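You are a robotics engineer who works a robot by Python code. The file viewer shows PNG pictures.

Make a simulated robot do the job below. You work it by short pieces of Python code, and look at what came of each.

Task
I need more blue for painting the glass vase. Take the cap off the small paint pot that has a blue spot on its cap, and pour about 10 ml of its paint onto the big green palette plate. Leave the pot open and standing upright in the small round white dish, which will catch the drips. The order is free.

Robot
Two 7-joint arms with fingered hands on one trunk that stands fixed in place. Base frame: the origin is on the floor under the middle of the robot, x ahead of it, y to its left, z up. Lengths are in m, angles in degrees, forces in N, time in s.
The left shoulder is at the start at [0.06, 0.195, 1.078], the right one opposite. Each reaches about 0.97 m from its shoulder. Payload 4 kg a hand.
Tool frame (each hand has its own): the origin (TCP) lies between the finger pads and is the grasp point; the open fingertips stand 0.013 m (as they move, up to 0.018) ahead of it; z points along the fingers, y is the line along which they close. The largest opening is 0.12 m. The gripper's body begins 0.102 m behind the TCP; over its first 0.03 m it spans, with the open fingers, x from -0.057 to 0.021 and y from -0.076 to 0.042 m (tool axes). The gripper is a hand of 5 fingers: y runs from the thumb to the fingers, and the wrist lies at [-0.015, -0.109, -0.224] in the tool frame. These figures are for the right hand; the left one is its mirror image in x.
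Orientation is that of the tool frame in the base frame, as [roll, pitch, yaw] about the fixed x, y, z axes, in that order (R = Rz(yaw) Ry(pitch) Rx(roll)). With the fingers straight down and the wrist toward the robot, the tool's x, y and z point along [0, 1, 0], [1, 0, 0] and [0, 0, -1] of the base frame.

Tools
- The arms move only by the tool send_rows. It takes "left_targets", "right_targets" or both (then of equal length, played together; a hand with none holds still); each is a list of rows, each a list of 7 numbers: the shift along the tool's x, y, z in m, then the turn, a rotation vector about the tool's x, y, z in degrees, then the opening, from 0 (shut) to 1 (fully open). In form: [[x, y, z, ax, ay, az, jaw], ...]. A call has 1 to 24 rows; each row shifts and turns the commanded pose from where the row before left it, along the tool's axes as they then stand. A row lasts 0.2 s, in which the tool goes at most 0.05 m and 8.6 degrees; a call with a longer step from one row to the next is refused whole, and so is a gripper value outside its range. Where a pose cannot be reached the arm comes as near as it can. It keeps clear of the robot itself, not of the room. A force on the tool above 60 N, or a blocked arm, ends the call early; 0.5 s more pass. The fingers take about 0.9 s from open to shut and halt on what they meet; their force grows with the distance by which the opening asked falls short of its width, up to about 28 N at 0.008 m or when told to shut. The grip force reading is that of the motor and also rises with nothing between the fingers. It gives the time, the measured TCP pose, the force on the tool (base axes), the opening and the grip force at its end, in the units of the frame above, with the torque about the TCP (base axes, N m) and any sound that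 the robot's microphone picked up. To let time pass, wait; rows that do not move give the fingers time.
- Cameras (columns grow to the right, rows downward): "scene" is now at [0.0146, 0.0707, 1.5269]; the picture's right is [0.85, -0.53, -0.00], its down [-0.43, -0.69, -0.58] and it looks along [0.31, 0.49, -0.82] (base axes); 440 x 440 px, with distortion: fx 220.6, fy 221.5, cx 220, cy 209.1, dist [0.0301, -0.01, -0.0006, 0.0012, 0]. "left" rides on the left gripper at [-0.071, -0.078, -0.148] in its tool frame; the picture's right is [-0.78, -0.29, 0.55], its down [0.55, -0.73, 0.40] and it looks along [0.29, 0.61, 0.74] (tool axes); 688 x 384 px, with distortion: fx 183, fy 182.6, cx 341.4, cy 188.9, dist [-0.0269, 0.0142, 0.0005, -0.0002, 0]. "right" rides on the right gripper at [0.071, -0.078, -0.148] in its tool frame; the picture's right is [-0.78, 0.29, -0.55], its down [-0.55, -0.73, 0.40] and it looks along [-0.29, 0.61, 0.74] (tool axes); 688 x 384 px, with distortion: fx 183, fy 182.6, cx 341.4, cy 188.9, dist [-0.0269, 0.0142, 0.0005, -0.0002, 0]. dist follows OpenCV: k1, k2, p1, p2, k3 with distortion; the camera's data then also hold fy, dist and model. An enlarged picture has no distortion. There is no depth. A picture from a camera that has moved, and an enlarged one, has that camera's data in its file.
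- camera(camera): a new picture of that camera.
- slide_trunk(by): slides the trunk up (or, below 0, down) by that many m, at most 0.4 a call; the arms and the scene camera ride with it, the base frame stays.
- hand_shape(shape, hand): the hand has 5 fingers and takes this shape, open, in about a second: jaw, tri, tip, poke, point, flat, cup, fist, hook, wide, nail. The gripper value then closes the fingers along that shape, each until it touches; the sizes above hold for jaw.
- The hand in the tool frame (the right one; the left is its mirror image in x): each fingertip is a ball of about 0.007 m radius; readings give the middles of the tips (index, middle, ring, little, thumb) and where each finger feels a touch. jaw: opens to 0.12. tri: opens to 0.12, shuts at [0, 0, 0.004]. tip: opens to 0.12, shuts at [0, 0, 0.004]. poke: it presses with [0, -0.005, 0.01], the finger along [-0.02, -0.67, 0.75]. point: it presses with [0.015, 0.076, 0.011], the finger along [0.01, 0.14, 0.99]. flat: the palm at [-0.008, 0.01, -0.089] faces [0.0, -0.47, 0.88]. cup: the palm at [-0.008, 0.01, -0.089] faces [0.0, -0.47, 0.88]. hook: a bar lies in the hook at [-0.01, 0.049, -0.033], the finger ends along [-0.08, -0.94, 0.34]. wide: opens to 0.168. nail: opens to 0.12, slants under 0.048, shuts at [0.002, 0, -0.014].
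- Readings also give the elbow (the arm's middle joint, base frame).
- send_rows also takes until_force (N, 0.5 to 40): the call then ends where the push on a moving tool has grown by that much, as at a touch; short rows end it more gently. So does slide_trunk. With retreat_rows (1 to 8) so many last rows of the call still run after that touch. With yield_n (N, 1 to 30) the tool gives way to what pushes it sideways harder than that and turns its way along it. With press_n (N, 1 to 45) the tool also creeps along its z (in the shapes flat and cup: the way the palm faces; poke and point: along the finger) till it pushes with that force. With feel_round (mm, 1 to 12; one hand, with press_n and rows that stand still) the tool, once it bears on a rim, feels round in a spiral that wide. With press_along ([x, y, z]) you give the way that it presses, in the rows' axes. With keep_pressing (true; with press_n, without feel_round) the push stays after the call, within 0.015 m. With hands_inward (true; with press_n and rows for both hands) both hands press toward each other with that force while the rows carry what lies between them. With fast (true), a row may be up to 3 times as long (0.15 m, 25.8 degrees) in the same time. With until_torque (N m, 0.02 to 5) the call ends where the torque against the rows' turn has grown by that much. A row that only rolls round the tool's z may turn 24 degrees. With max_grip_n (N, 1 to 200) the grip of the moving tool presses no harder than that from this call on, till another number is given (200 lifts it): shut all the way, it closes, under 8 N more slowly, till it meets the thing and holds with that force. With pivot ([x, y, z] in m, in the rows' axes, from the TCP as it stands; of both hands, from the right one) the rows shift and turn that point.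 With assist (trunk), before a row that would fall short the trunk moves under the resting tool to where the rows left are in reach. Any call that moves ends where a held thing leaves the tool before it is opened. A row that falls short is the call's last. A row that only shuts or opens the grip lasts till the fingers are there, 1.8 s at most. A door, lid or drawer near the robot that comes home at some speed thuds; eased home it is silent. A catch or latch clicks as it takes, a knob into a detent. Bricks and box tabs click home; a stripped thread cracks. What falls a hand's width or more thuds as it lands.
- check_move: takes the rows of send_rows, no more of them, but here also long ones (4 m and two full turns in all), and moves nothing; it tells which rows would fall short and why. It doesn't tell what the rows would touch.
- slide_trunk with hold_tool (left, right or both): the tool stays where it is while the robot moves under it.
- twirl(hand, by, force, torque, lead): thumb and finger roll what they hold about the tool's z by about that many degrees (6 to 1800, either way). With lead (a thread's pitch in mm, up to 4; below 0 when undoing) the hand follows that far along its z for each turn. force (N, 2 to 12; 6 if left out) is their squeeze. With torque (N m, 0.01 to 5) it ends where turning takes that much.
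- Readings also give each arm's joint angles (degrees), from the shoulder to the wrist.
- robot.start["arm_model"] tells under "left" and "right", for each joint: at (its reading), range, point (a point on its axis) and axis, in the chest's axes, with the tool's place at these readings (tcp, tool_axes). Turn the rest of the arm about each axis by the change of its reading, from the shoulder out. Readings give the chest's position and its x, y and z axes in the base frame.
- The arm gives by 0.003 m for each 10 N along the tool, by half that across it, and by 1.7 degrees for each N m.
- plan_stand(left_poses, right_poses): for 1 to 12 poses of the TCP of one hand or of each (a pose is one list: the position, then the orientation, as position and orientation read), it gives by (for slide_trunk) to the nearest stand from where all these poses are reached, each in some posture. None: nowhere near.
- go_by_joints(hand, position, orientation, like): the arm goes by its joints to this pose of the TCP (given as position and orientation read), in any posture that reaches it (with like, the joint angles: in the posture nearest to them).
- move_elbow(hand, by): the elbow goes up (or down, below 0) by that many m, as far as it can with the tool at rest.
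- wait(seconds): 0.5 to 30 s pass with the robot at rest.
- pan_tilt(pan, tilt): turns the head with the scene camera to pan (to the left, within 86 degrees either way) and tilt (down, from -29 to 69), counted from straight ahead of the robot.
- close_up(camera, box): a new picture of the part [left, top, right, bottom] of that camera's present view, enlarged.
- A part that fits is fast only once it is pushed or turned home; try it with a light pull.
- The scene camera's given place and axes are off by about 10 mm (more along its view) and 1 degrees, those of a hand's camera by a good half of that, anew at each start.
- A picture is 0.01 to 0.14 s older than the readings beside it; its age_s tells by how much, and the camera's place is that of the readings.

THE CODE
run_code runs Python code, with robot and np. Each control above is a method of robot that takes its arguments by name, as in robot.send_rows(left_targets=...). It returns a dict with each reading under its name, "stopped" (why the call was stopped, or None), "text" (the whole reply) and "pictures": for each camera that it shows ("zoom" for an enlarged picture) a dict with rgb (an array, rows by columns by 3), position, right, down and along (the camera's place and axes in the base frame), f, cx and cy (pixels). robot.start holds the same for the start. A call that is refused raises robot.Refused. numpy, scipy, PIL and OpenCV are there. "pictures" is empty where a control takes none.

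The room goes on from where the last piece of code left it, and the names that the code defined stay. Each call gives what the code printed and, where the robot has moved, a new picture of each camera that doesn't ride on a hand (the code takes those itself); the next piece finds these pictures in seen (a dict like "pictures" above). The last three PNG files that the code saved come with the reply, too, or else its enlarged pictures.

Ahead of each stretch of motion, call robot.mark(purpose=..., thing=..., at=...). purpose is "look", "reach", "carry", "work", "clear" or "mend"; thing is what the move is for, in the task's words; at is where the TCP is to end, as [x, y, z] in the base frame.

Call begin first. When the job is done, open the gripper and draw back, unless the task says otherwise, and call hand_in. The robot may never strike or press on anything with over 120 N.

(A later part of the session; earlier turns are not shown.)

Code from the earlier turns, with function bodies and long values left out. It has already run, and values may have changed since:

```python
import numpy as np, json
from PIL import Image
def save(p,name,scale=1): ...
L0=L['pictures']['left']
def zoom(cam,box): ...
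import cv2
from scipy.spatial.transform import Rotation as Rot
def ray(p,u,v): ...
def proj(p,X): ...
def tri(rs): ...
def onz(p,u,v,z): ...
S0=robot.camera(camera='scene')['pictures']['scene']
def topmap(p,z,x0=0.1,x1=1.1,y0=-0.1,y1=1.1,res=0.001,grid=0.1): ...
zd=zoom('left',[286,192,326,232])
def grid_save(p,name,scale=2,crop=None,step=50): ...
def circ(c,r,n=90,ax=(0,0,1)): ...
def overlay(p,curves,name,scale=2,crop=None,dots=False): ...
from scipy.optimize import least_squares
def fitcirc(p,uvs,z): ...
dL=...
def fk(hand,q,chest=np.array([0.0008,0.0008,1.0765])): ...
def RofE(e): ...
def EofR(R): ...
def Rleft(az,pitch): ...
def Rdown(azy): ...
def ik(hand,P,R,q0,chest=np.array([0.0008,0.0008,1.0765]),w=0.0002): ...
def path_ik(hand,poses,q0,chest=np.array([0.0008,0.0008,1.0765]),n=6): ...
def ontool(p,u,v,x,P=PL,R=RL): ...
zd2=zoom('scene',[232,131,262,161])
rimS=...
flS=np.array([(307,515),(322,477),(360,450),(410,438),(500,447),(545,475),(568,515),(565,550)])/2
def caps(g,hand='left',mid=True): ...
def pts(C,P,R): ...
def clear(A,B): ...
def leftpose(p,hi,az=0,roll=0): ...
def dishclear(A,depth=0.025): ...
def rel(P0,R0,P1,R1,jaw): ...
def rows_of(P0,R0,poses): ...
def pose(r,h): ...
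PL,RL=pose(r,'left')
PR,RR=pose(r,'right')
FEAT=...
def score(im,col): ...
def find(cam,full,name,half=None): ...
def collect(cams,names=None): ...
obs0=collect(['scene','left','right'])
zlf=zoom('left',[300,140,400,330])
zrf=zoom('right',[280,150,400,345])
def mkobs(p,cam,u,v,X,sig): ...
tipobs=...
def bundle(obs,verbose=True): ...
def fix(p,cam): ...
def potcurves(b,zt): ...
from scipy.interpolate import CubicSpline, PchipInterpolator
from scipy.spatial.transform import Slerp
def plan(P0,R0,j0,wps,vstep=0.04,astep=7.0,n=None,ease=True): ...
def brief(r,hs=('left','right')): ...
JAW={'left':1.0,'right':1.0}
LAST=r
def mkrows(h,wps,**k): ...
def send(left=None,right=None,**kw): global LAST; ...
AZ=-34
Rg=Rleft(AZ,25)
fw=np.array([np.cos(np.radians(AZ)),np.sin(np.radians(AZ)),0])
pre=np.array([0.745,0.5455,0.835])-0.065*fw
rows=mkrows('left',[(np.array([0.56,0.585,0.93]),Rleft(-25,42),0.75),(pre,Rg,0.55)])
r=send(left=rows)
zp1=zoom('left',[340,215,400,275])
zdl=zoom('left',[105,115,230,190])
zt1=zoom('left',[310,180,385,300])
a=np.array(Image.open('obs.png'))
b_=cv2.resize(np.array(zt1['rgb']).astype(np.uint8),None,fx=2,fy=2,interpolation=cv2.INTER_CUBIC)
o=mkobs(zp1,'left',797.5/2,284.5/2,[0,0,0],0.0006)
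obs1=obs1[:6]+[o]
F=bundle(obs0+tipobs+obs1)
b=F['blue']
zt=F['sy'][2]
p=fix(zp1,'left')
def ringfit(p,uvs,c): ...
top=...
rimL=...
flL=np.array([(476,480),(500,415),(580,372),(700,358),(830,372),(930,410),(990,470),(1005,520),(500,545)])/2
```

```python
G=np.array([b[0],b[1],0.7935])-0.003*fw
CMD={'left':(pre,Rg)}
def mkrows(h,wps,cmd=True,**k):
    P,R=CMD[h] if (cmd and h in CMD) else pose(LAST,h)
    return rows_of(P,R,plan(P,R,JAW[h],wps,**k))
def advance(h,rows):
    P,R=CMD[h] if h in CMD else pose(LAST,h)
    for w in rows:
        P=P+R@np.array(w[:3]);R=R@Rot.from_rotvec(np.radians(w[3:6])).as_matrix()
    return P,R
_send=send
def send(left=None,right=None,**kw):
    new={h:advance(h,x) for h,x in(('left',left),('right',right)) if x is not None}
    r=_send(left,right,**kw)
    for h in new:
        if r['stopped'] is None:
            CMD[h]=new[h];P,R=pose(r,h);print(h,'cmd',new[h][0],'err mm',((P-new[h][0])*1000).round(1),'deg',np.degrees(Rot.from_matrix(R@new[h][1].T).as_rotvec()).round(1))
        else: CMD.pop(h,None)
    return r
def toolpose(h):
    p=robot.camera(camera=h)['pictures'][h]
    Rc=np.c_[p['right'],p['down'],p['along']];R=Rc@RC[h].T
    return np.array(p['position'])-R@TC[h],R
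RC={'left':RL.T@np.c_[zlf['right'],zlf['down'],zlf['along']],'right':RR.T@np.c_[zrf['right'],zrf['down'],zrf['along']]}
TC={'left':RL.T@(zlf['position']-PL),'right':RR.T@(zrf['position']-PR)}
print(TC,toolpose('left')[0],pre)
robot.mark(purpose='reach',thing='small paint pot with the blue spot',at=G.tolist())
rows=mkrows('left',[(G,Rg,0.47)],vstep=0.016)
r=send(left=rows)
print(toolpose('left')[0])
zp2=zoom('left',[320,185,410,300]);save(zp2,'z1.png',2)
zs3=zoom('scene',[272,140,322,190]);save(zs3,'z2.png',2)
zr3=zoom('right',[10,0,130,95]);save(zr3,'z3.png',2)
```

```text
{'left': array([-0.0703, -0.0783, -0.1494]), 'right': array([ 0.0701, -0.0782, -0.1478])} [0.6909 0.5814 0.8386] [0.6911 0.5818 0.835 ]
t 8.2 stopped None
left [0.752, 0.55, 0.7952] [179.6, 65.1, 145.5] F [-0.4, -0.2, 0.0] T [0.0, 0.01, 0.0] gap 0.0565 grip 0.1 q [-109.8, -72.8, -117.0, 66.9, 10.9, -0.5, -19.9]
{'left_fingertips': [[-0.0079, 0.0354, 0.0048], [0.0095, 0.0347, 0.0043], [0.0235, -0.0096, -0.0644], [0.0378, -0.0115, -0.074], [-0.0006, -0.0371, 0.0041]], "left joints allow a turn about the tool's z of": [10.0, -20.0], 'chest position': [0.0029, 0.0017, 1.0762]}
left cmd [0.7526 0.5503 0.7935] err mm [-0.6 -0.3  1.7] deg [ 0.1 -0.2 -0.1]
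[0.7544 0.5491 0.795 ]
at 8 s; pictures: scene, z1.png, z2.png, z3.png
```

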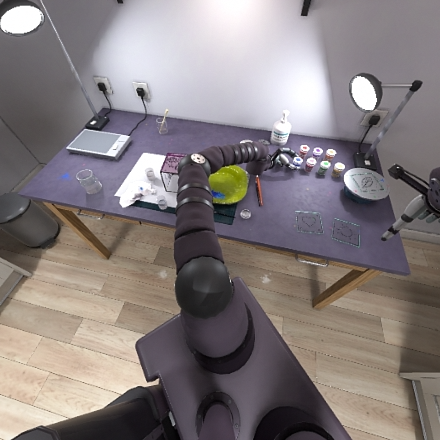

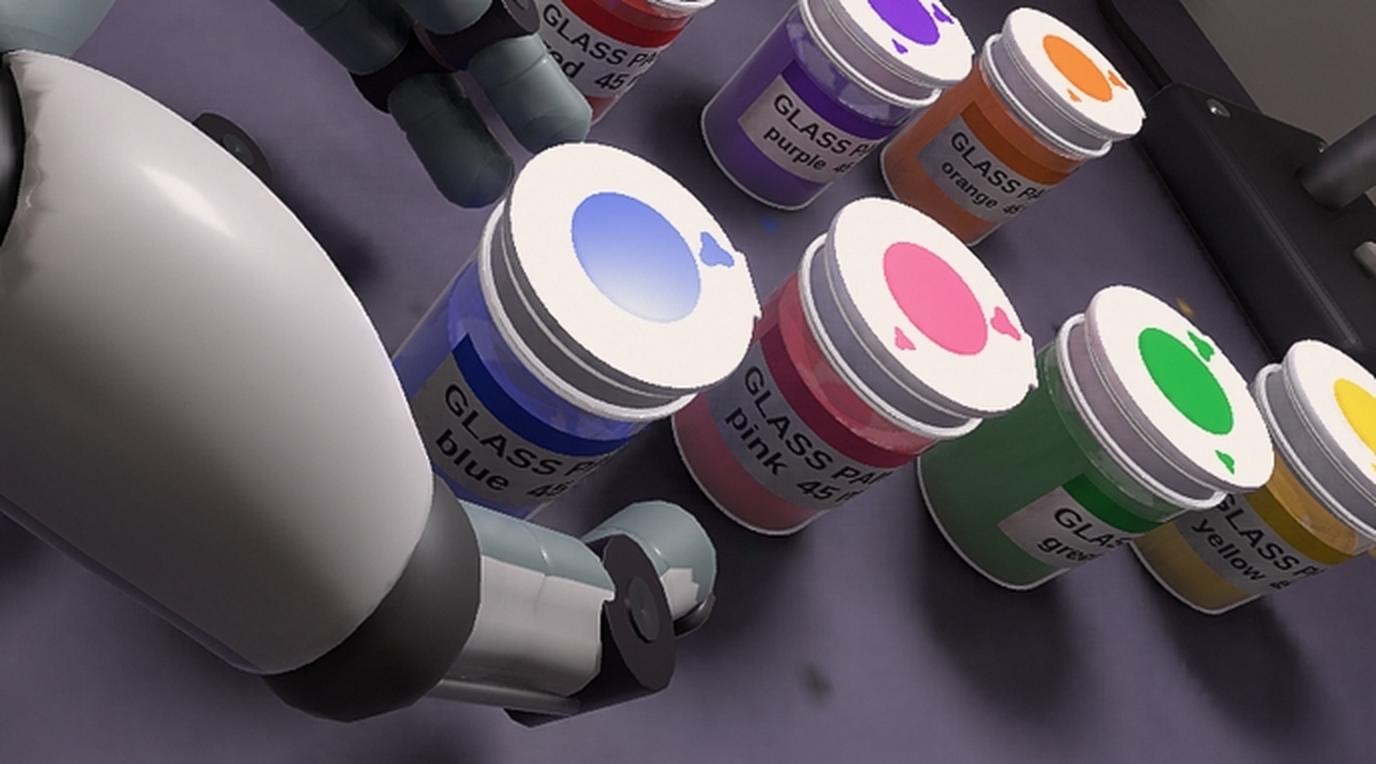

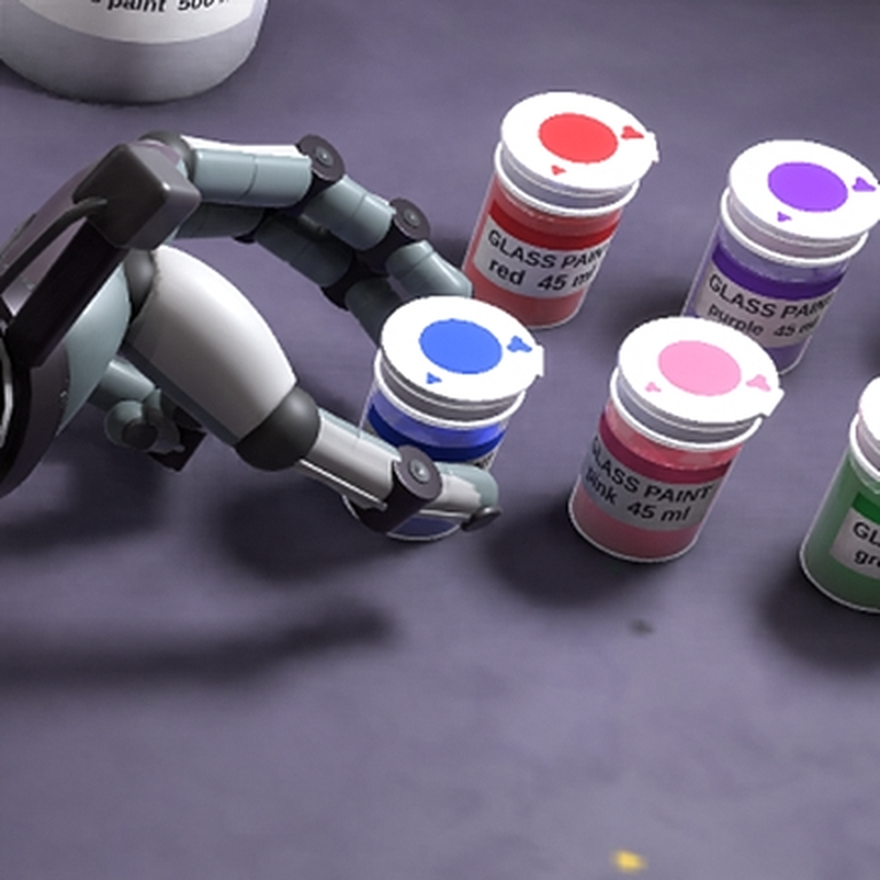

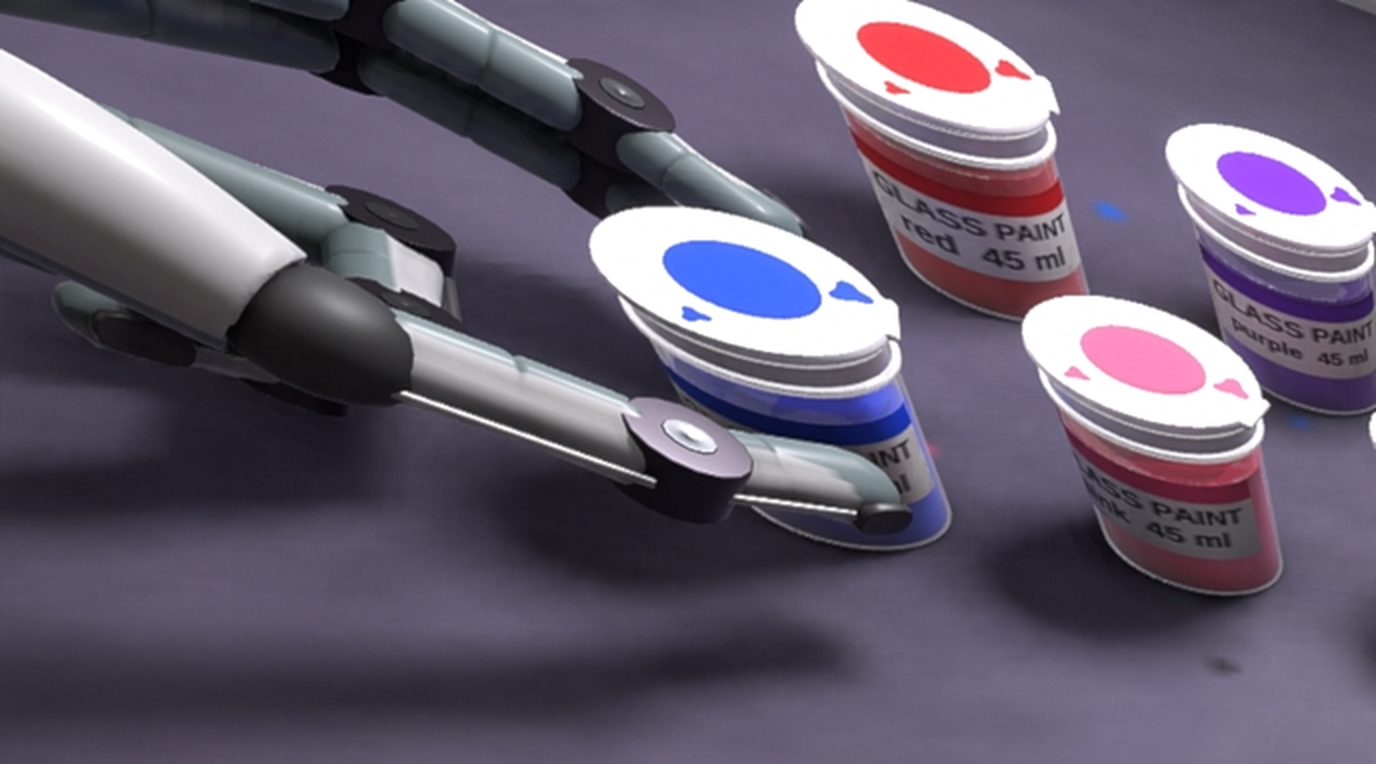

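```python
for n in F: FEAT[n]=(F[n].tolist(),)+tuple(FEAT[n][1:])
obs2=collect(['left'],['red','pink','purple','green','sy','sp'])
o=mkobs(zp2,'left',635/2,257/2,[0,0,0],0.0006);o['name']='blue';obs2.append(o)
P2,R2=toolpose('left');ft=np.array(r['left_fingertips'])
tips2=[mkobs(zr3,'right',870/2,484/2,P2+R2@ft[4],0.0015),mkobs(zs3,'scene',473/2,492/2,P2+R2@ft[4],0.0015),mkobs(zp2,'left',555/2,110/2,P2+R2@ft[0],0.0012),mkobs(zp2,'left',478/2,172/2,P2+R2@ft[1],0.0012)]
F=bundle(obs0+tipobs+obs1+obs2+tips2);b=F['blue'];zt=F['sy'][2]
lat=np.cross([0,0,1],fw)
print('pot rel TCP fw,lat,up',(b-P2)@fw,(b-P2)@lat,(b-P2)[2])
for i in (0,1,4):
    d=P2+R2@ft[i]-b;print(i,round(d@fw,4),round(d@lat,4),round(d[2],4))
a=overlay(fix(zp2,'left'),[(P2+R2@ft[i])[None] for i in (0,1,4)]+[circ(b,0.0203)],'z1.png')
a=overlay(fix(zr3,'right'),[(P2+R2@ft[i])[None] for i in (0,1,4)]+[circ(b,0.0203)],'z2.png')
```

```text
scene [ 2.   2.7 -0.3] [0.47 0.21 0.19]
left [-2.1 -3.4 -2.5] [-0.14 -0.01 -0.22]
right [-0.3 -1.9  9. ] [-0.13  0.35  0.16]
table,cap z [0.757  0.8124] sd [0.0015 0.0013 0.0015 0.0006] rms 0.3842360039501998 max 2.099448976968776
{'blue': [0.7543, 0.5484, 0.8124], 'red': [0.8428, 0.5939, 0.8124], 'pink': [0.802, 0.5084, 0.8124]}
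pot rel TCP fw,lat,up 0.00034990988768027865 -0.0006054433592449179 0.017353754736851745
0 0.0074 0.036 -0.0122
1 -0.0004 0.0353 -0.0277
4 0.0035 -0.0365 -0.0186
at 8 s; pictures: obs.png, z1.png, z2.png
```

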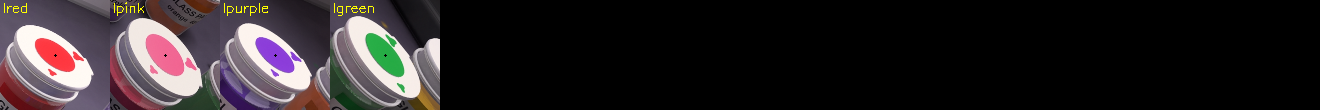

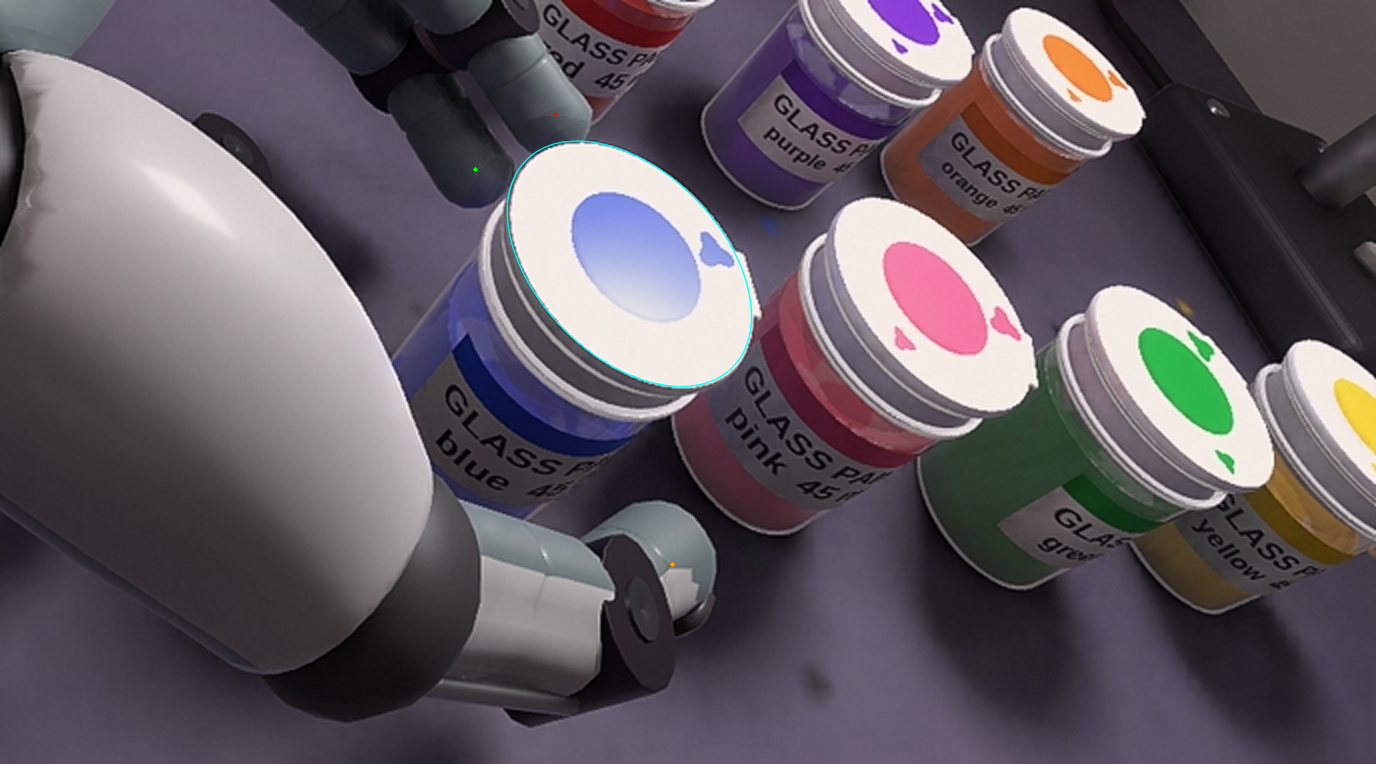

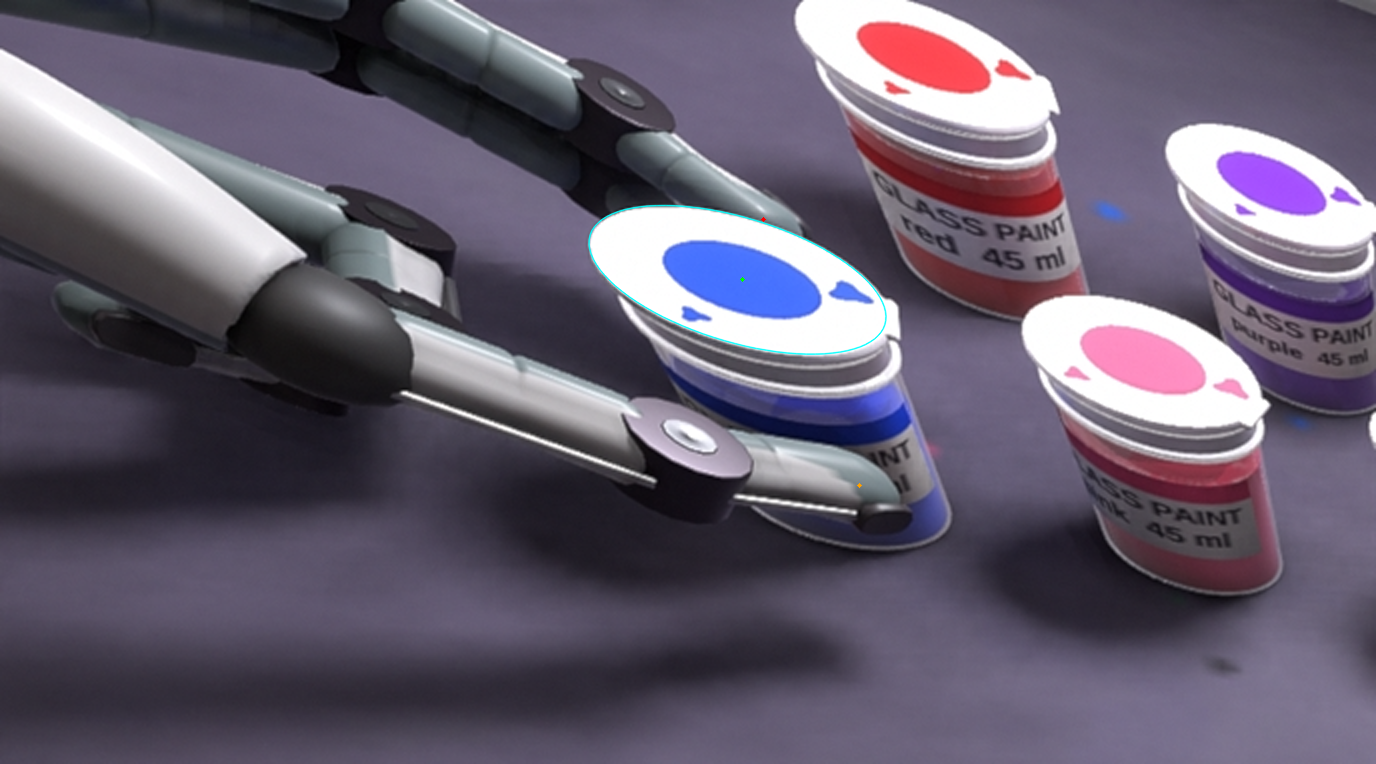

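```python
G2=CMD['left'][0]-0.0015*fw+np.array([0,0,-0.001])
robot.mark(purpose='reach',thing='small paint pot with the blue spot',at=G2.tolist())
rows=[rel(*CMD['left'],G2,Rg,0.39),[0,0,0,0,0,0,0.0]]
rows=[[float(x) for x in w] for w in rows]
r=send(left=rows,max_grip_n=7)
print(r['text'])
zp3=zoom('left',[320,185,410,300]);save(zp3,'z1.png',2)
zr4=zoom('right',[10,0,130,95]);save(zr4,'z3.png',2)
```

```text
t 9.9 stopped None
left [0.7506, 0.5515, 0.7954] [179.9, 65.1, 145.8] F [-0.1, -0.4, -0.1] T [0.0, -0.03, -0.05] gap 0.0311 grip 7.5 q [-109.6, -72.9, -117.0, 66.9, 10.9, -0.5, -19.9]
{'left_fingertips': [[-0.0089, 0.0209, 0.0046], [0.008, 0.0202, 0.0049], [0.0242, -0.0106, -0.0705], [0.0368, -0.0103, -0.0774], [0.0009, -0.0258, 0.0036]], 'left_touch': [[-0.009, 0.0157, 0.0026], [0.0085, 0.0146, 0.0053], None, None, [0.0003, -0.0211, 0.0034]], "left joints allow a turn about the tool's z of": [10.0, -20.0], 'chest position': [0.0028, 0.0017, 1.0762]}
left cmd [0.7514 0.5511 0.7925] err mm [-0.8  0.4  2.9] deg [-0.  -0.1 -0.1]
time: 9.9
left_position: [0.7506, 0.5515, 0.7954]
left_orientation: [179.9, 65.1, 145.8]
left_contact_force: [-0.1, -0.4, -0.1]
left_wrist_torque: [0.0, -0.03, -0.05]
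left_finger_gap: 0.0311
left_gripper_force: 7.5
left_shape: tri
left_fingertips: [[-0.0089, 0.0209, 0.0046], [0.008, 0.0202, 0.0049], [0.0242, -0.0106, -0.0705], [0.0368, -0.0103, -0.0774], [0.0009, -0.0258, 0.0036]]
left_touch: [[-0.009, 0.0157, 0.0026], [0.0085, 0.0146, 0.0053], -, -, [0.0003, -0.0211, 0.0034]]
left_joint angles: [-109.6, -72.9, -117.0, 66.9, 10.9, -0.5, -19.9]
left_elbow: [0.2065, 0.5155, 1.0539]
right_position: [0.5596, 0.0774, 1.0498]
right_orientation: [-179.9, 0.1, 90.0]
right_contact_force: [-0.5, -0.2, -0.2]
right_wrist_torque: [-0.04, -0.03, 0.01]
right_finger_gap: 0.1195
right_gripper_force: 0.0
right_shape: jaw
right_fingertips: [[0.0062, 0.0674, 0.0051], [-0.0109, 0.0664, 0.0053], [-0.0272, 0.0686, -0.0004], [-0.0425, 0.0689, -0.018], [0.0002, -0.0676, 0.002]]
right_joint angles: [-25.6, 28.7, 10.8, 92.9, 123.6, -49.7, -117.8]
right_elbow: [0.2391, -0.2071, 1.383]
left joints allow a turn about the tool's z of: [10.0, -20.0]
trunk travel left (down, up): [-0.5, 0.09]
chest position: [0.0028, 0.0017, 1.0762]
chest axes: [[1.0, 0.0, -0.002], [0.0, 1.0, -0.0017], [0.002, 0.0017, 1.0]]
head pan, tilt: [58.0, 54.5]
at 10 s; pictures: scene, z1.png, z3.png
```

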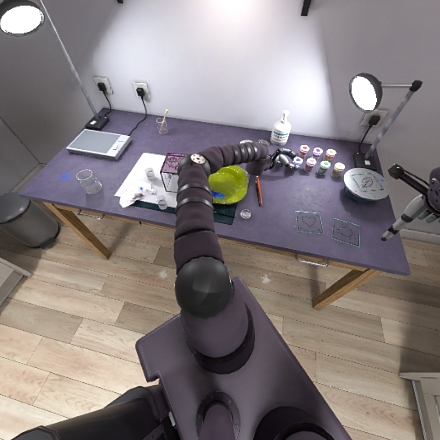

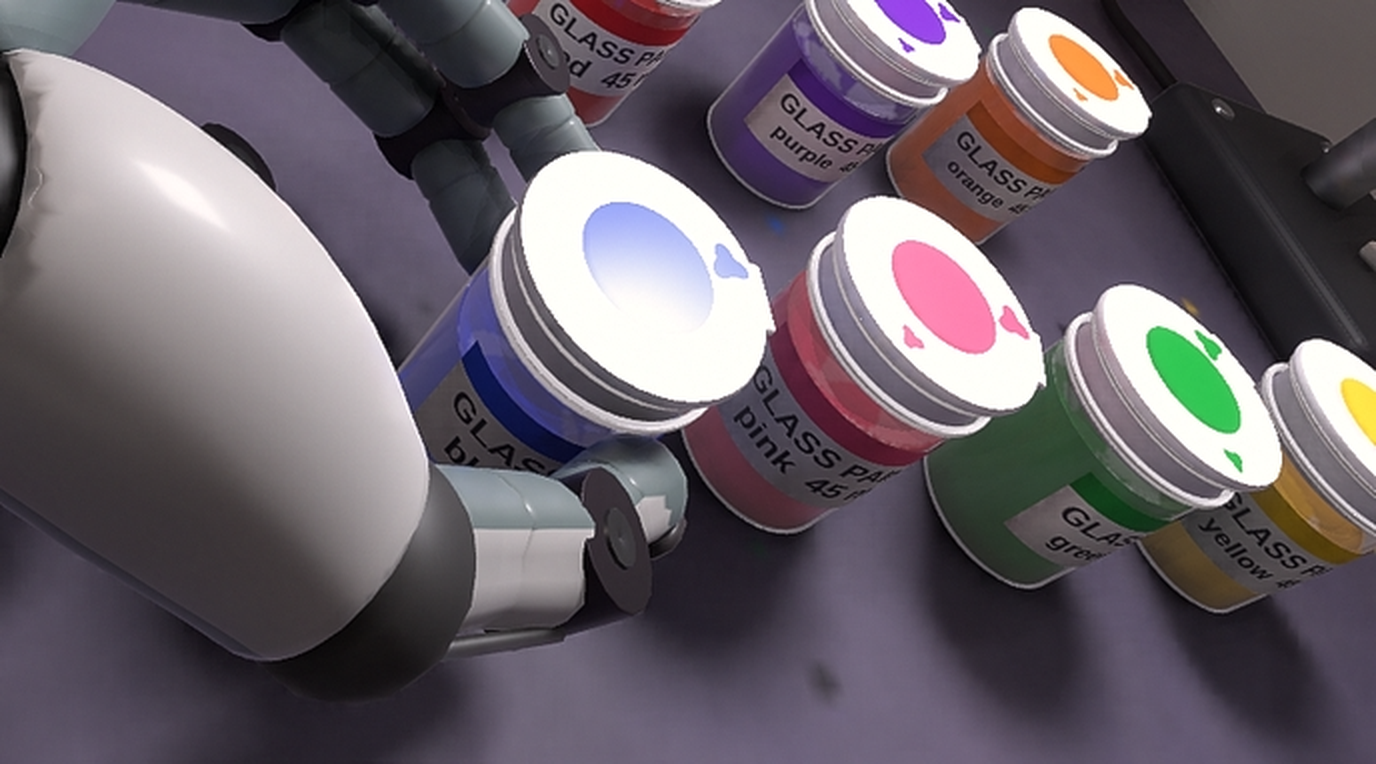

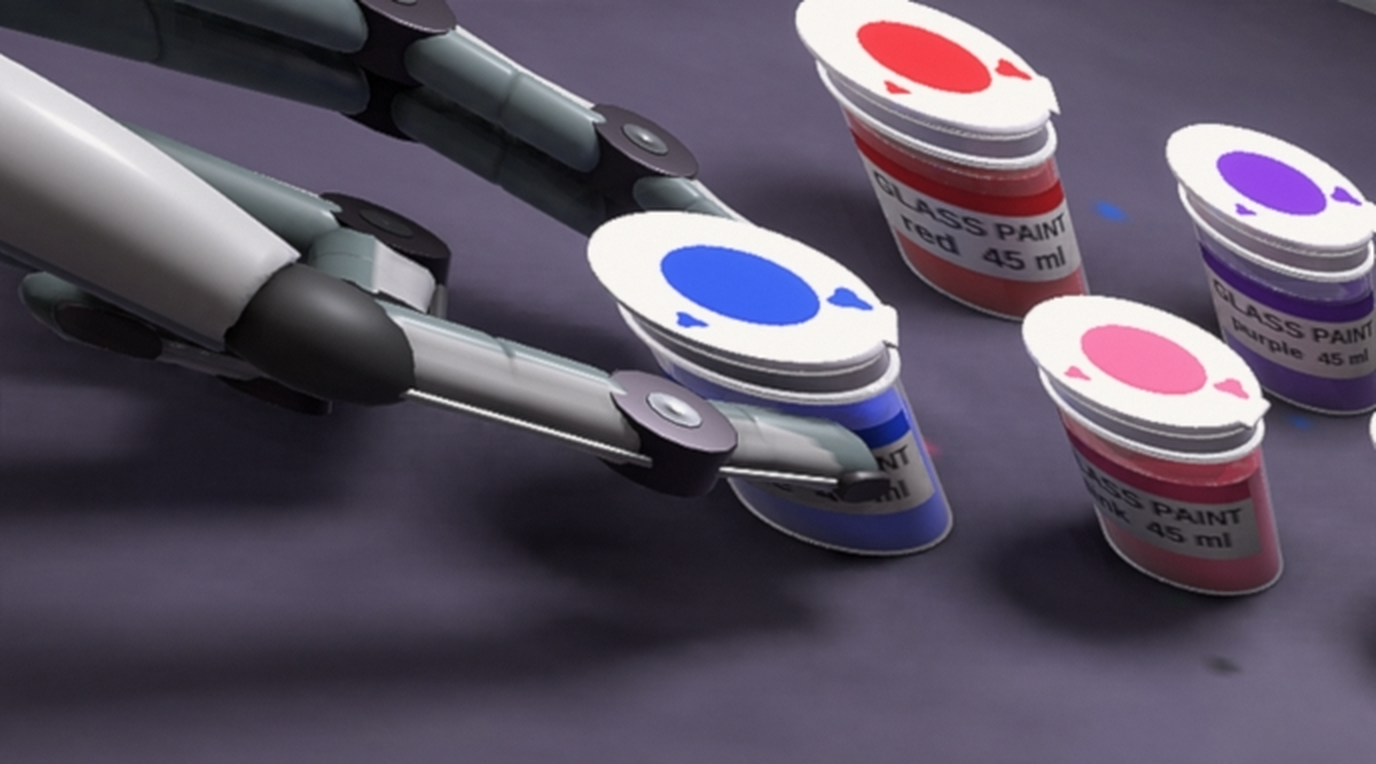

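```python
P3,R3=toolpose('left')
zs4=zoom('scene',[262,135,312,185]);zr5=zoom('right',[0,0,90,70]);zp4=zoom('left',[235,135,385,305])
save(zs4,'z1.png',2);save(zr5,'z2.png',2);save(zp4,'z3.png',2)
T=lambda X:(R3.T@(X-P3)).round(4)
for k,(a,c) in {'iDIP':((645,135),(546,52)),'tIP':((675,410),(620,537)),'cap':((738,285),(648,268))}.items():
    X,e=tri([ray(fix(zr4,'right'),a[0]/2,a[1]/2),ray(fix(zp3,'left'),c[0]/2,c[1]/2)]);print(k,T(X),e)
```

```text
iDIP [-0.0166  0.0354 -0.0107] [np.float64(8.939865282266917e-05), np.float64(8.939865282250257e-05)]
tIP [-0.0061 -0.0382 -0.0205] [np.float64(0.0004018298887056561), np.float64(0.00040182988870572764)]
cap [-0.0169 -0.0037 -0.0066] [np.float64(0.00032734602301538995), np.float64(0.0003273460230153884)]
at 10 s; pictures: z1.png, z2.png, z3.png
```

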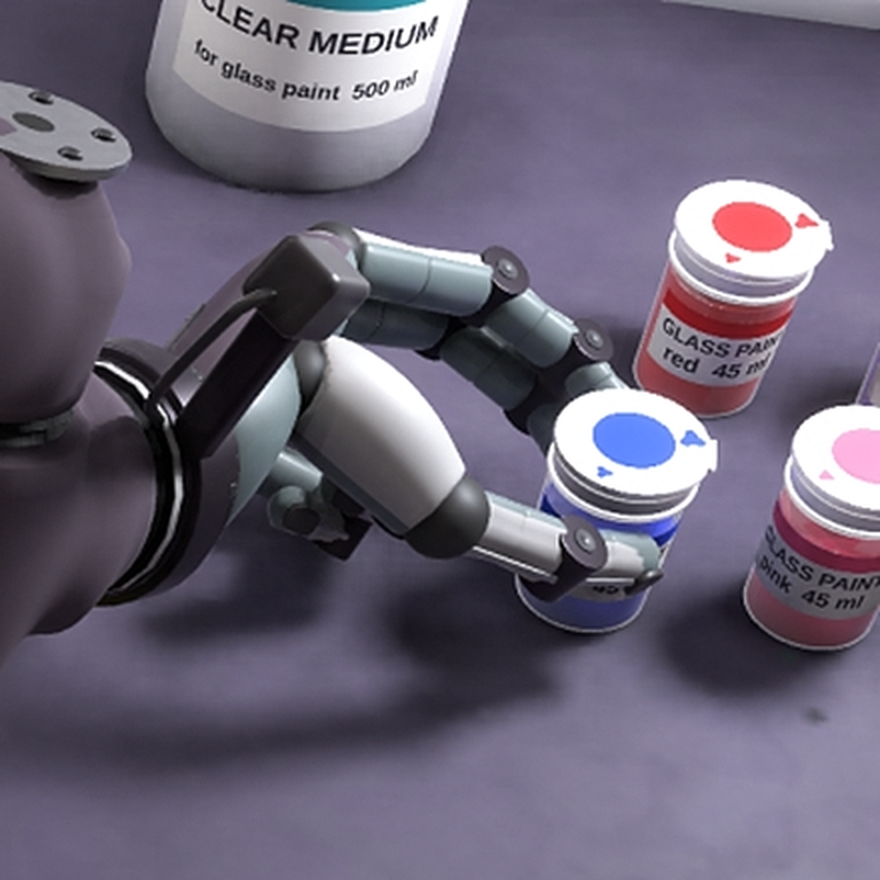

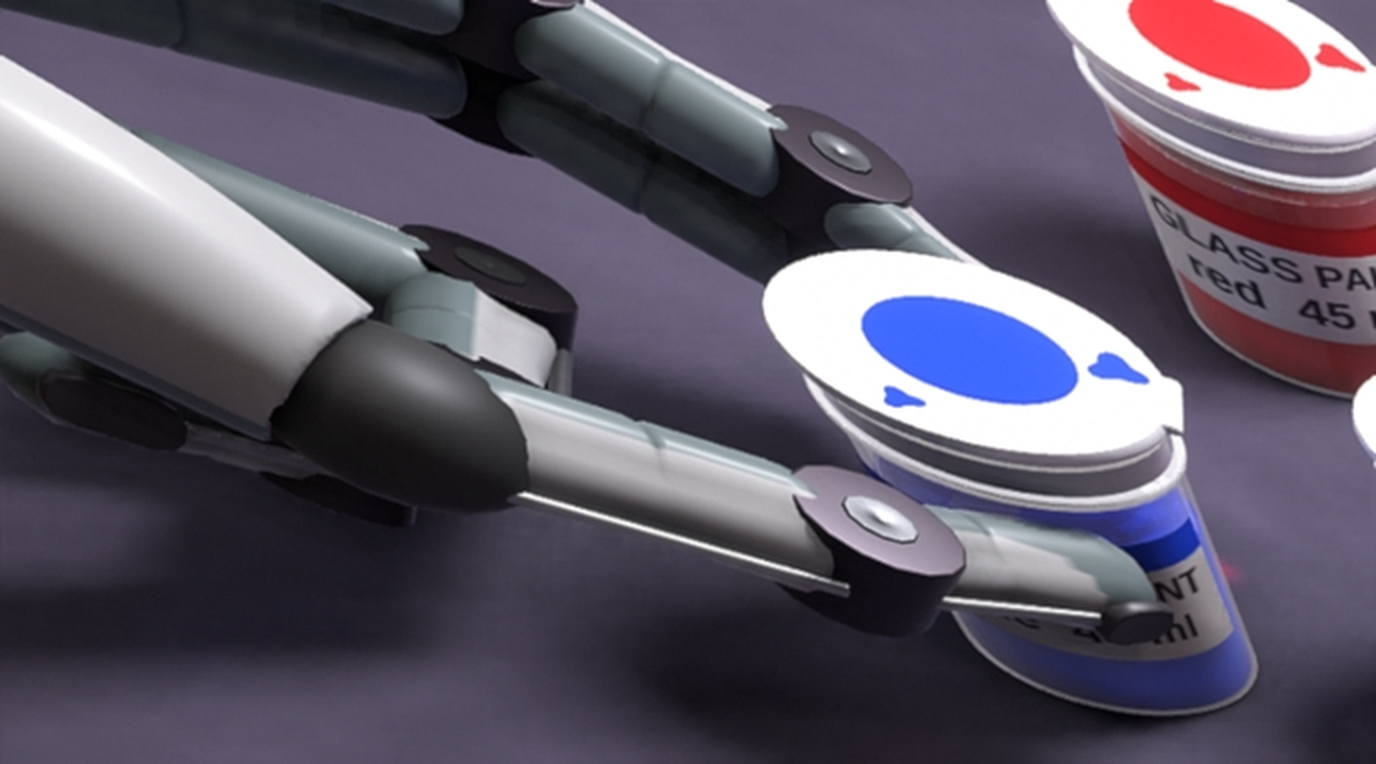

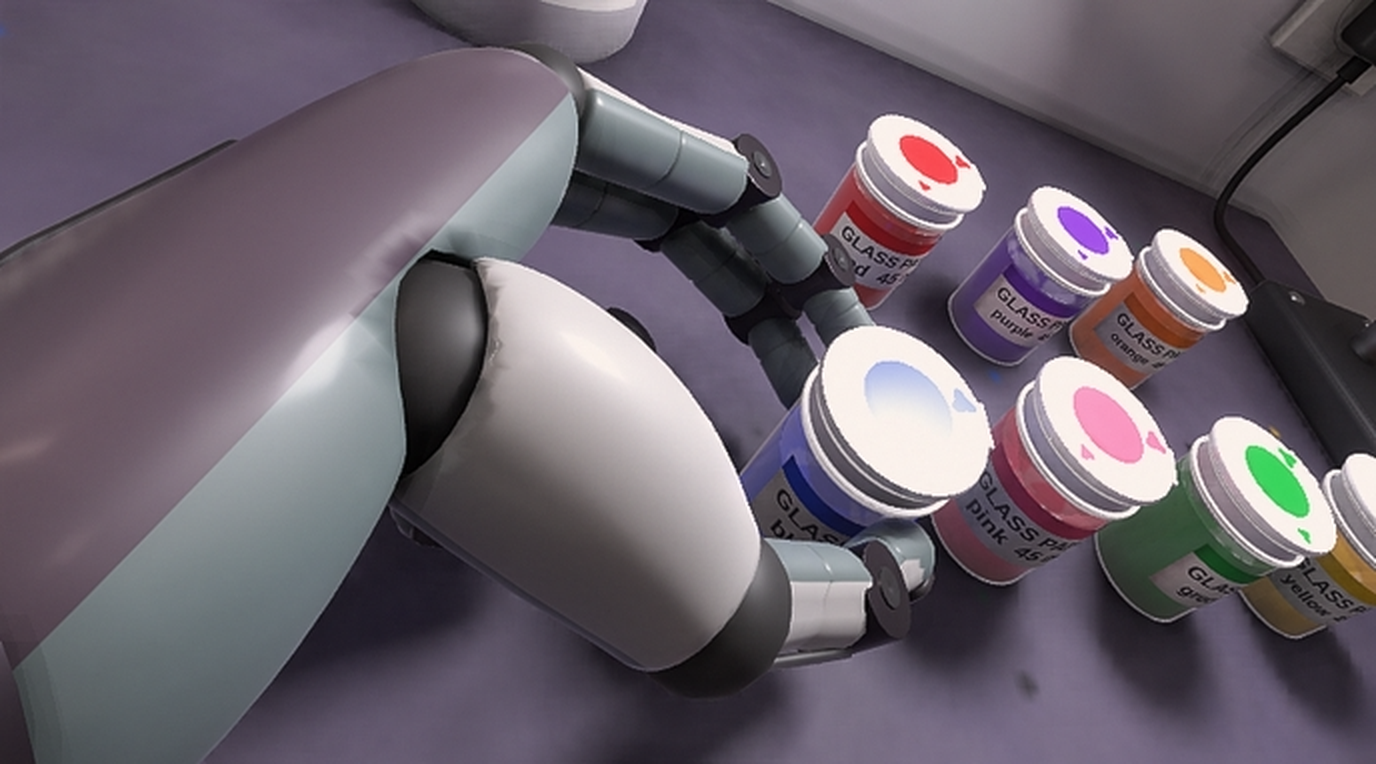

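```python
s4,r5,p4=fix(zs4,'scene'),fix(zr5,'right'),fix(zp4,'left')
h=lambda a:(a[0]/2,a[1]/2)
print('iPIP',T(tri([ray(s4,*h((508,268))),ray(p4,*h((760,163)))])[0]))
print('tMCP',T(tri([ray(s4,*h((450,515))),ray(r5,*h((400,418))),ray(p4,*h((722,615)))])[0]))
print('iMCP',ontool(s4,*h((335,250)),-0.010,P3,R3))
print('tbase',ontool(s4,*h((310,375)),0.0,P3,R3), 'thenar in',ontool(s4,*h((420,400)),-0.005,P3,R3),ontool(p4,*h((650,360)),-0.003,P3,R3))
print('mPIP',ontool(s4,*h((448,333)),0.009,P3,R3),ontool(r5,*h((495,98)),0.009,P3,R3),ontool(p4,*h((672,222)),0.009,P3,R3))
print('mDIP',ontool(s4,*h((535,410)),0.009,P3,R3),ontool(p4,*h((765,312)),0.009,P3,R3))
print('ring disc',ontool(r5,*h((490,268)),0.017,P3,R3))
```

```text
iPIP [-0.0197  0.0442 -0.0417]
tMCP [-0.0001 -0.0428 -0.0608]
iMCP [-0.01    0.0341 -0.0931]
tbase [ 0.     -0.0088 -0.1004] thenar in [-0.005  -0.0074 -0.0686] [-0.003  -0.005  -0.0682]
mPIP [ 0.009   0.0501 -0.0377] [ 0.009   0.0484 -0.0367] [ 0.009   0.0524 -0.0361]
mDIP [ 0.009   0.032  -0.0112] [ 0.009   0.0387 -0.0058]
ring disc [ 0.017   0.0178 -0.0418]
at 10 s; pictures: none, as the robot has not moved
```

```python
def caps(g,hand='left',mid=True,gt=None):
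    s=1 if hand=='left' else -1
    gt=g if gt is None else gt
    t=(0.067-g)/(0.067-0.021);tt=(0.067-gt)/(0.067-0.026)
    L=lambda a,b,t=t:np.array(a)+(np.array(b)-np.array(a))*t
    iM=np.array([-0.012,0.034,-0.090]);iP=L([-0.009,0.066,-0.043],[-0.010,0.044,-0.041]);iD=L([-0.009,0.069,-0.015],[-0.009,0.035,-0.011]);iT=np.array([-0.009,g,0.005])
    mM=np.array([0.009,0.038,-0.085]);mP=L([0.009,0.076,-0.047],[0.009,0.052,-0.037]);mD=L([0.009,0.076,-0.014],[0.009,0.037,-0.008]);mT=np.array([0.009,g,0.005])
    tB=np.array([0,-0.012,-0.1]);tM=L([0,-0.043,-0.058],[0,-0.042,-0.06],tt);tI=L([0,-0.058,-0.02],[0,-0.038,-0.02],tt);tT=np.array([0,-gt,0.003])
    C={'i1':(iM,iP,.009),'i2':(iP,iD,.008),'i3':(iD,iT,.007),'t1':(tB,tM,.013),'t0':([0,-.018,-.085],[0,-.028,-.072],.016),'t2':(tM,tI,.009),'t3':(tI,tT,.008),
       'r1':([.024,.036,-.088],[.024,.02,-.044],.008),'r2':([.024,.02,-.044],[.024,-.008,-.05],.008),'l1':([.042,.033,-.093],[.04,.02,-.055],.008),'l2':([.04,.02,-.055],[.04,-.005,-.058],.008),
       'p1':([-.006,.028,-.1],[-.006,-.03,-.14],.017),'p2':([.015,.03,-.1],[.015,-.03,-.14],.017),'p3':([.04,.028,-.103],[.04,-.03,-.14],.017),
       'w':([.015,-.05,-.15],[.015,-.109,-.224],.05),'cam':([-.071,-.078,-.153],[-.071,-.095,-.175],.02)}
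    if mid: C.update({'m1':(mM,mP,.009),'m2':(mP,mD,.008),'m3':(mD,mT,.007)})
    else: C.update({'m1':(mM,[.009,.025,-.04],.009),'m2':([.009,.025,-.04],[.009,-.005,-.046],.008)})
    return {k:(np.array(a)*[s,1,1],np.array(b)*[s,1,1],r) for k,(a,b,r) in C.items()}
CAP_T=np.array([-0.0169,-0.0037,-0.0066])
R_=Rleft(0,25);P_=-R_@CAP_T
A=pts(caps(0.021,'left',True,0.026),P_,R_)
for mid in (True,False):
  for d in (150,160,165,170,175,180,190):
    print(mid,d,[clear(A,pts(caps(g,'right',mid),np.array([0,0,0.002])+(0 if mid else -Rdown(d)[:,0]*0.004),Rdown(d))) for g in (0.026,0.033)])
```

```text
True 150 [(np.float64(1.5), 'i1', 'm2'), (np.float64(-2.2), 'i1', 'm2')]
True 160 [(np.float64(5.5), 'i1', 'm2'), (np.float64(2.6), 'i1', 'm2')]
True 165 [(np.float64(8.2), 'i1', 'm2'), (np.float64(5.6), 'i1', 'm2')]
True 170 [(np.float64(10.3), 't0', 'i2'), (np.float64(7.6), 't0', 'i2')]
True 175 [(np.float64(8.4), 't0', 'i2'), (np.float64(5.0), 't0', 'i2')]
True 180 [(np.float64(7.1), 't0', 'i2'), (np.float64(3.1), 't0', 'i2')]
True 190 [(np.float64(5.9), 't2', 'i3'), (np.float64(1.8), 't0', 'i2')]
False 150 [(np.float64(14.0), 'i1', 'i2'), (np.float64(10.5), 'i1', 'i2')]
False 160 [(np.float64(17.8), 'r2', 'i3'), (np.float64(12.3), 'r2', 'i3')]
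False 165 [(np.float64(16.2), 't0', 'i2'), (np.float64(12.3), 'r2', 'i3')]
False 170 [(np.float64(13.5), 't0', 'i2'), (np.float64(10.9), 't0', 'i2')]
False 175 [(np.float64(11.1), 't0', 'i2'), (np.float64(8.0), 't0', 'i2')]
False 180 [(np.float64(9.2), 't0', 'i2'), (np.float64(5.6), 't0', 'i2')]
False 190 [(np.float64(7.1), 't0', 'i2'), (np.float64(2.6), 't0', 'i2')]
at 10 s; pictures: none, as the robot has not moved
```

```python
AZU=-111;Ru=Rleft(AZU,25);M=np.array([0.465,0.37,0.835]);Rr=Rdown(AZU+169)
capM=M+Ru@CAP_T
preR=capM+np.array([0,0,0.045])
Pl,Rl=CMD['left']
wl=[(Pl+np.array([0,0,0.035])-0.012*fw,Rg,0.0),(np.array([0.66,0.52,0.855]),Rleft(-52,25),0.0),(M,Ru,0.0)]
pl=plan(Pl,Rl,0.0,wl,vstep=0.03,astep=6);n=len(pl)
Pr,Rr0=pose(LAST,'right');CMD['right']=(Pr,Rr0)
pr=plan(Pr,Rr0,1.0,[(preR+np.array([0.01,-0.07,0.06]),Rdown(45),0.6),(preR,Rr,0.48)],n=n)
print(n,[clear(pts(caps(0.021,'left',True,0.026),a[0],a[1]),pts(caps(0.007+0.06*c[2],'right'),c[0],c[1]))[0].item() for a,c in zip(pl,pr)])
rl,rr=rows_of(Pl,Rl,pl),rows_of(Pr,Rr0,pr)
robot.mark(purpose='reach',thing='cap of the blue paint pot',at=preR.tolist())
LAST=robot.hand_shape(shape='tri',hand='right');print(LAST['right_fingertips'])
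print(robot.check_move(left_targets=rl,right_targets=rr)['text'])
ext=lambda a,w:rows_of(a[0],a[1],w)
print(robot.check_move(left_targets=rl+[[0]*7]*2,right_targets=rr+[[0,0,0.043,0,0,0,0.4],[0,0,0,0,0,0,0.3]])['text'])
```

```text
17 [436.9, 417.1, 397.3, 373.0, 345.8, 319.8, 286.3, 252.2, 218.9, 186.4, 155.2, 125.9, 98.6, 70.6, 47.4, 31.8, 23.2]
[[0.0096, 0.0667, 0.005], [-0.0091, 0.0679, 0.0047], [-0.0239, -0.0114, -0.0623], [-0.0384, -0.0117, -0.068], [0.0, -0.0674, 0.0007]]
every row is in reach
left fingertips at the last pose, as now bent (base frame): [[0.481, 0.354, 0.843], [0.483, 0.361, 0.828], [0.487, 0.447, 0.848], [0.491, 0.458, 0.838], [0.438, 0.376, 0.835]]
right fingertips at the last pose, as now bent (base frame): [[0.488, 0.43, 0.894], [0.503, 0.42, 0.894], [0.475, 0.346, 0.961], [0.486, 0.338, 0.968], [0.425, 0.311, 0.898]]
every row is in reach
left fingertips at the last pose, as now bent (base frame): [[0.481, 0.354, 0.843], [0.483, 0.361, 0.828], [0.487, 0.447, 0.848], [0.491, 0.458, 0.838], [0.438, 0.376, 0.835]]
right fingertips at the last pose, as now bent (base frame): [[0.488, 0.43, 0.851], [0.503, 0.42, 0.851], [0.475, 0.346, 0.918], [0.486, 0.338, 0.925], [0.425, 0.311, 0.855]]
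at 11 s; pictures: scene
```

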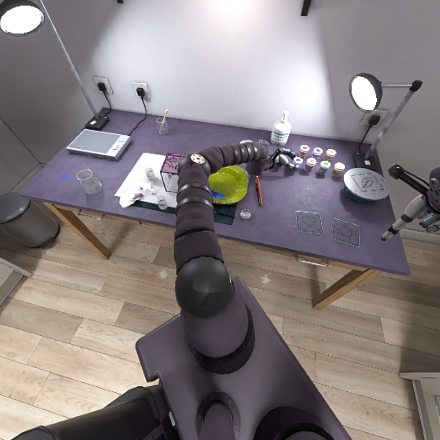

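```python
robot.mark(purpose='carry',thing='small paint pot with the blue spot',at=M.tolist())
r=send(left=rl,right=rr,max_grip_n=200)
save(robot.camera(camera='left')['pictures']['left'],'z1.png',2)
save(robot.camera(camera='right')['pictures']['right'],'z2.png',2)
u,v=proj(seen['scene'],capM)[0];print(u,v)
zs5=zoom('scene',[int(u-30),int(v-35),int(u+30),int(v+25)]);save(zs5,'z3.png',2)
```

```text
t 15.7 stopped None
left [0.4637, 0.3698, 0.837] [-179.9, 64.9, 69.0] F [1.0, 0.1, -0.5] T [0.02, 0.0, 0.0] gap 0.0245 grip 28.3 q [-97.1, -62.6, -116.0, 85.5, -2.9, 67.3, -32.8]
right [0.4594, 0.3688, 0.8997] [-179.9, 0.1, 148.2] F [0.1, -0.2, -0.3] T [0.03, 0.0, 0.0] gap 0.0564 grip 0.0 q [-30.4, 66.0, 27.9, 73.0, 122.3, -32.4, -157.0]
{'left_fingertips': [[-0.0084, 0.0198, 0.0049], [0.01, 0.0194, 0.0042], [0.0235, -0.0064, -0.0783], [0.0382, -0.0069, -0.0834], [-0.0006, -0.0248, 0.0043]], 'left_touch': [[-0.0097, 0.0163, 0.0034], [0.0089, 0.0149, 0.0052], None, None, [0.0001, -0.0198, 0.0036]], 'right_fingertips': [[0.0093, 0.0363, 0.0051], [-0.0086, 0.0361, 0.0059], [-0.024, -0.0095, -0.065], [-0.0371, -0.0115, -0.0747], [-0.0001, -0.0365, 0.0036]], "left joints allow a turn about the tool's z of": [70.0, -150.0], "right joints allow a turn about the tool's z of": [100.0, -10.0], 'chest position': [0.0021, 0.0023, 1.078]}
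left cmd [0.465 0.37  0.835] err mm [-1.3 -0.2  2. ] deg [ 0.1  0.  -0.1]
right cmd [0.4611 0.3702 0.8981] err mm [-1.7 -1.4  1.6] deg [-0.1 -0.   0.2]
278.53218826003564 206.4669683493934
at 16 s; pictures: scene, z1.png, z2.png, z3.png
```

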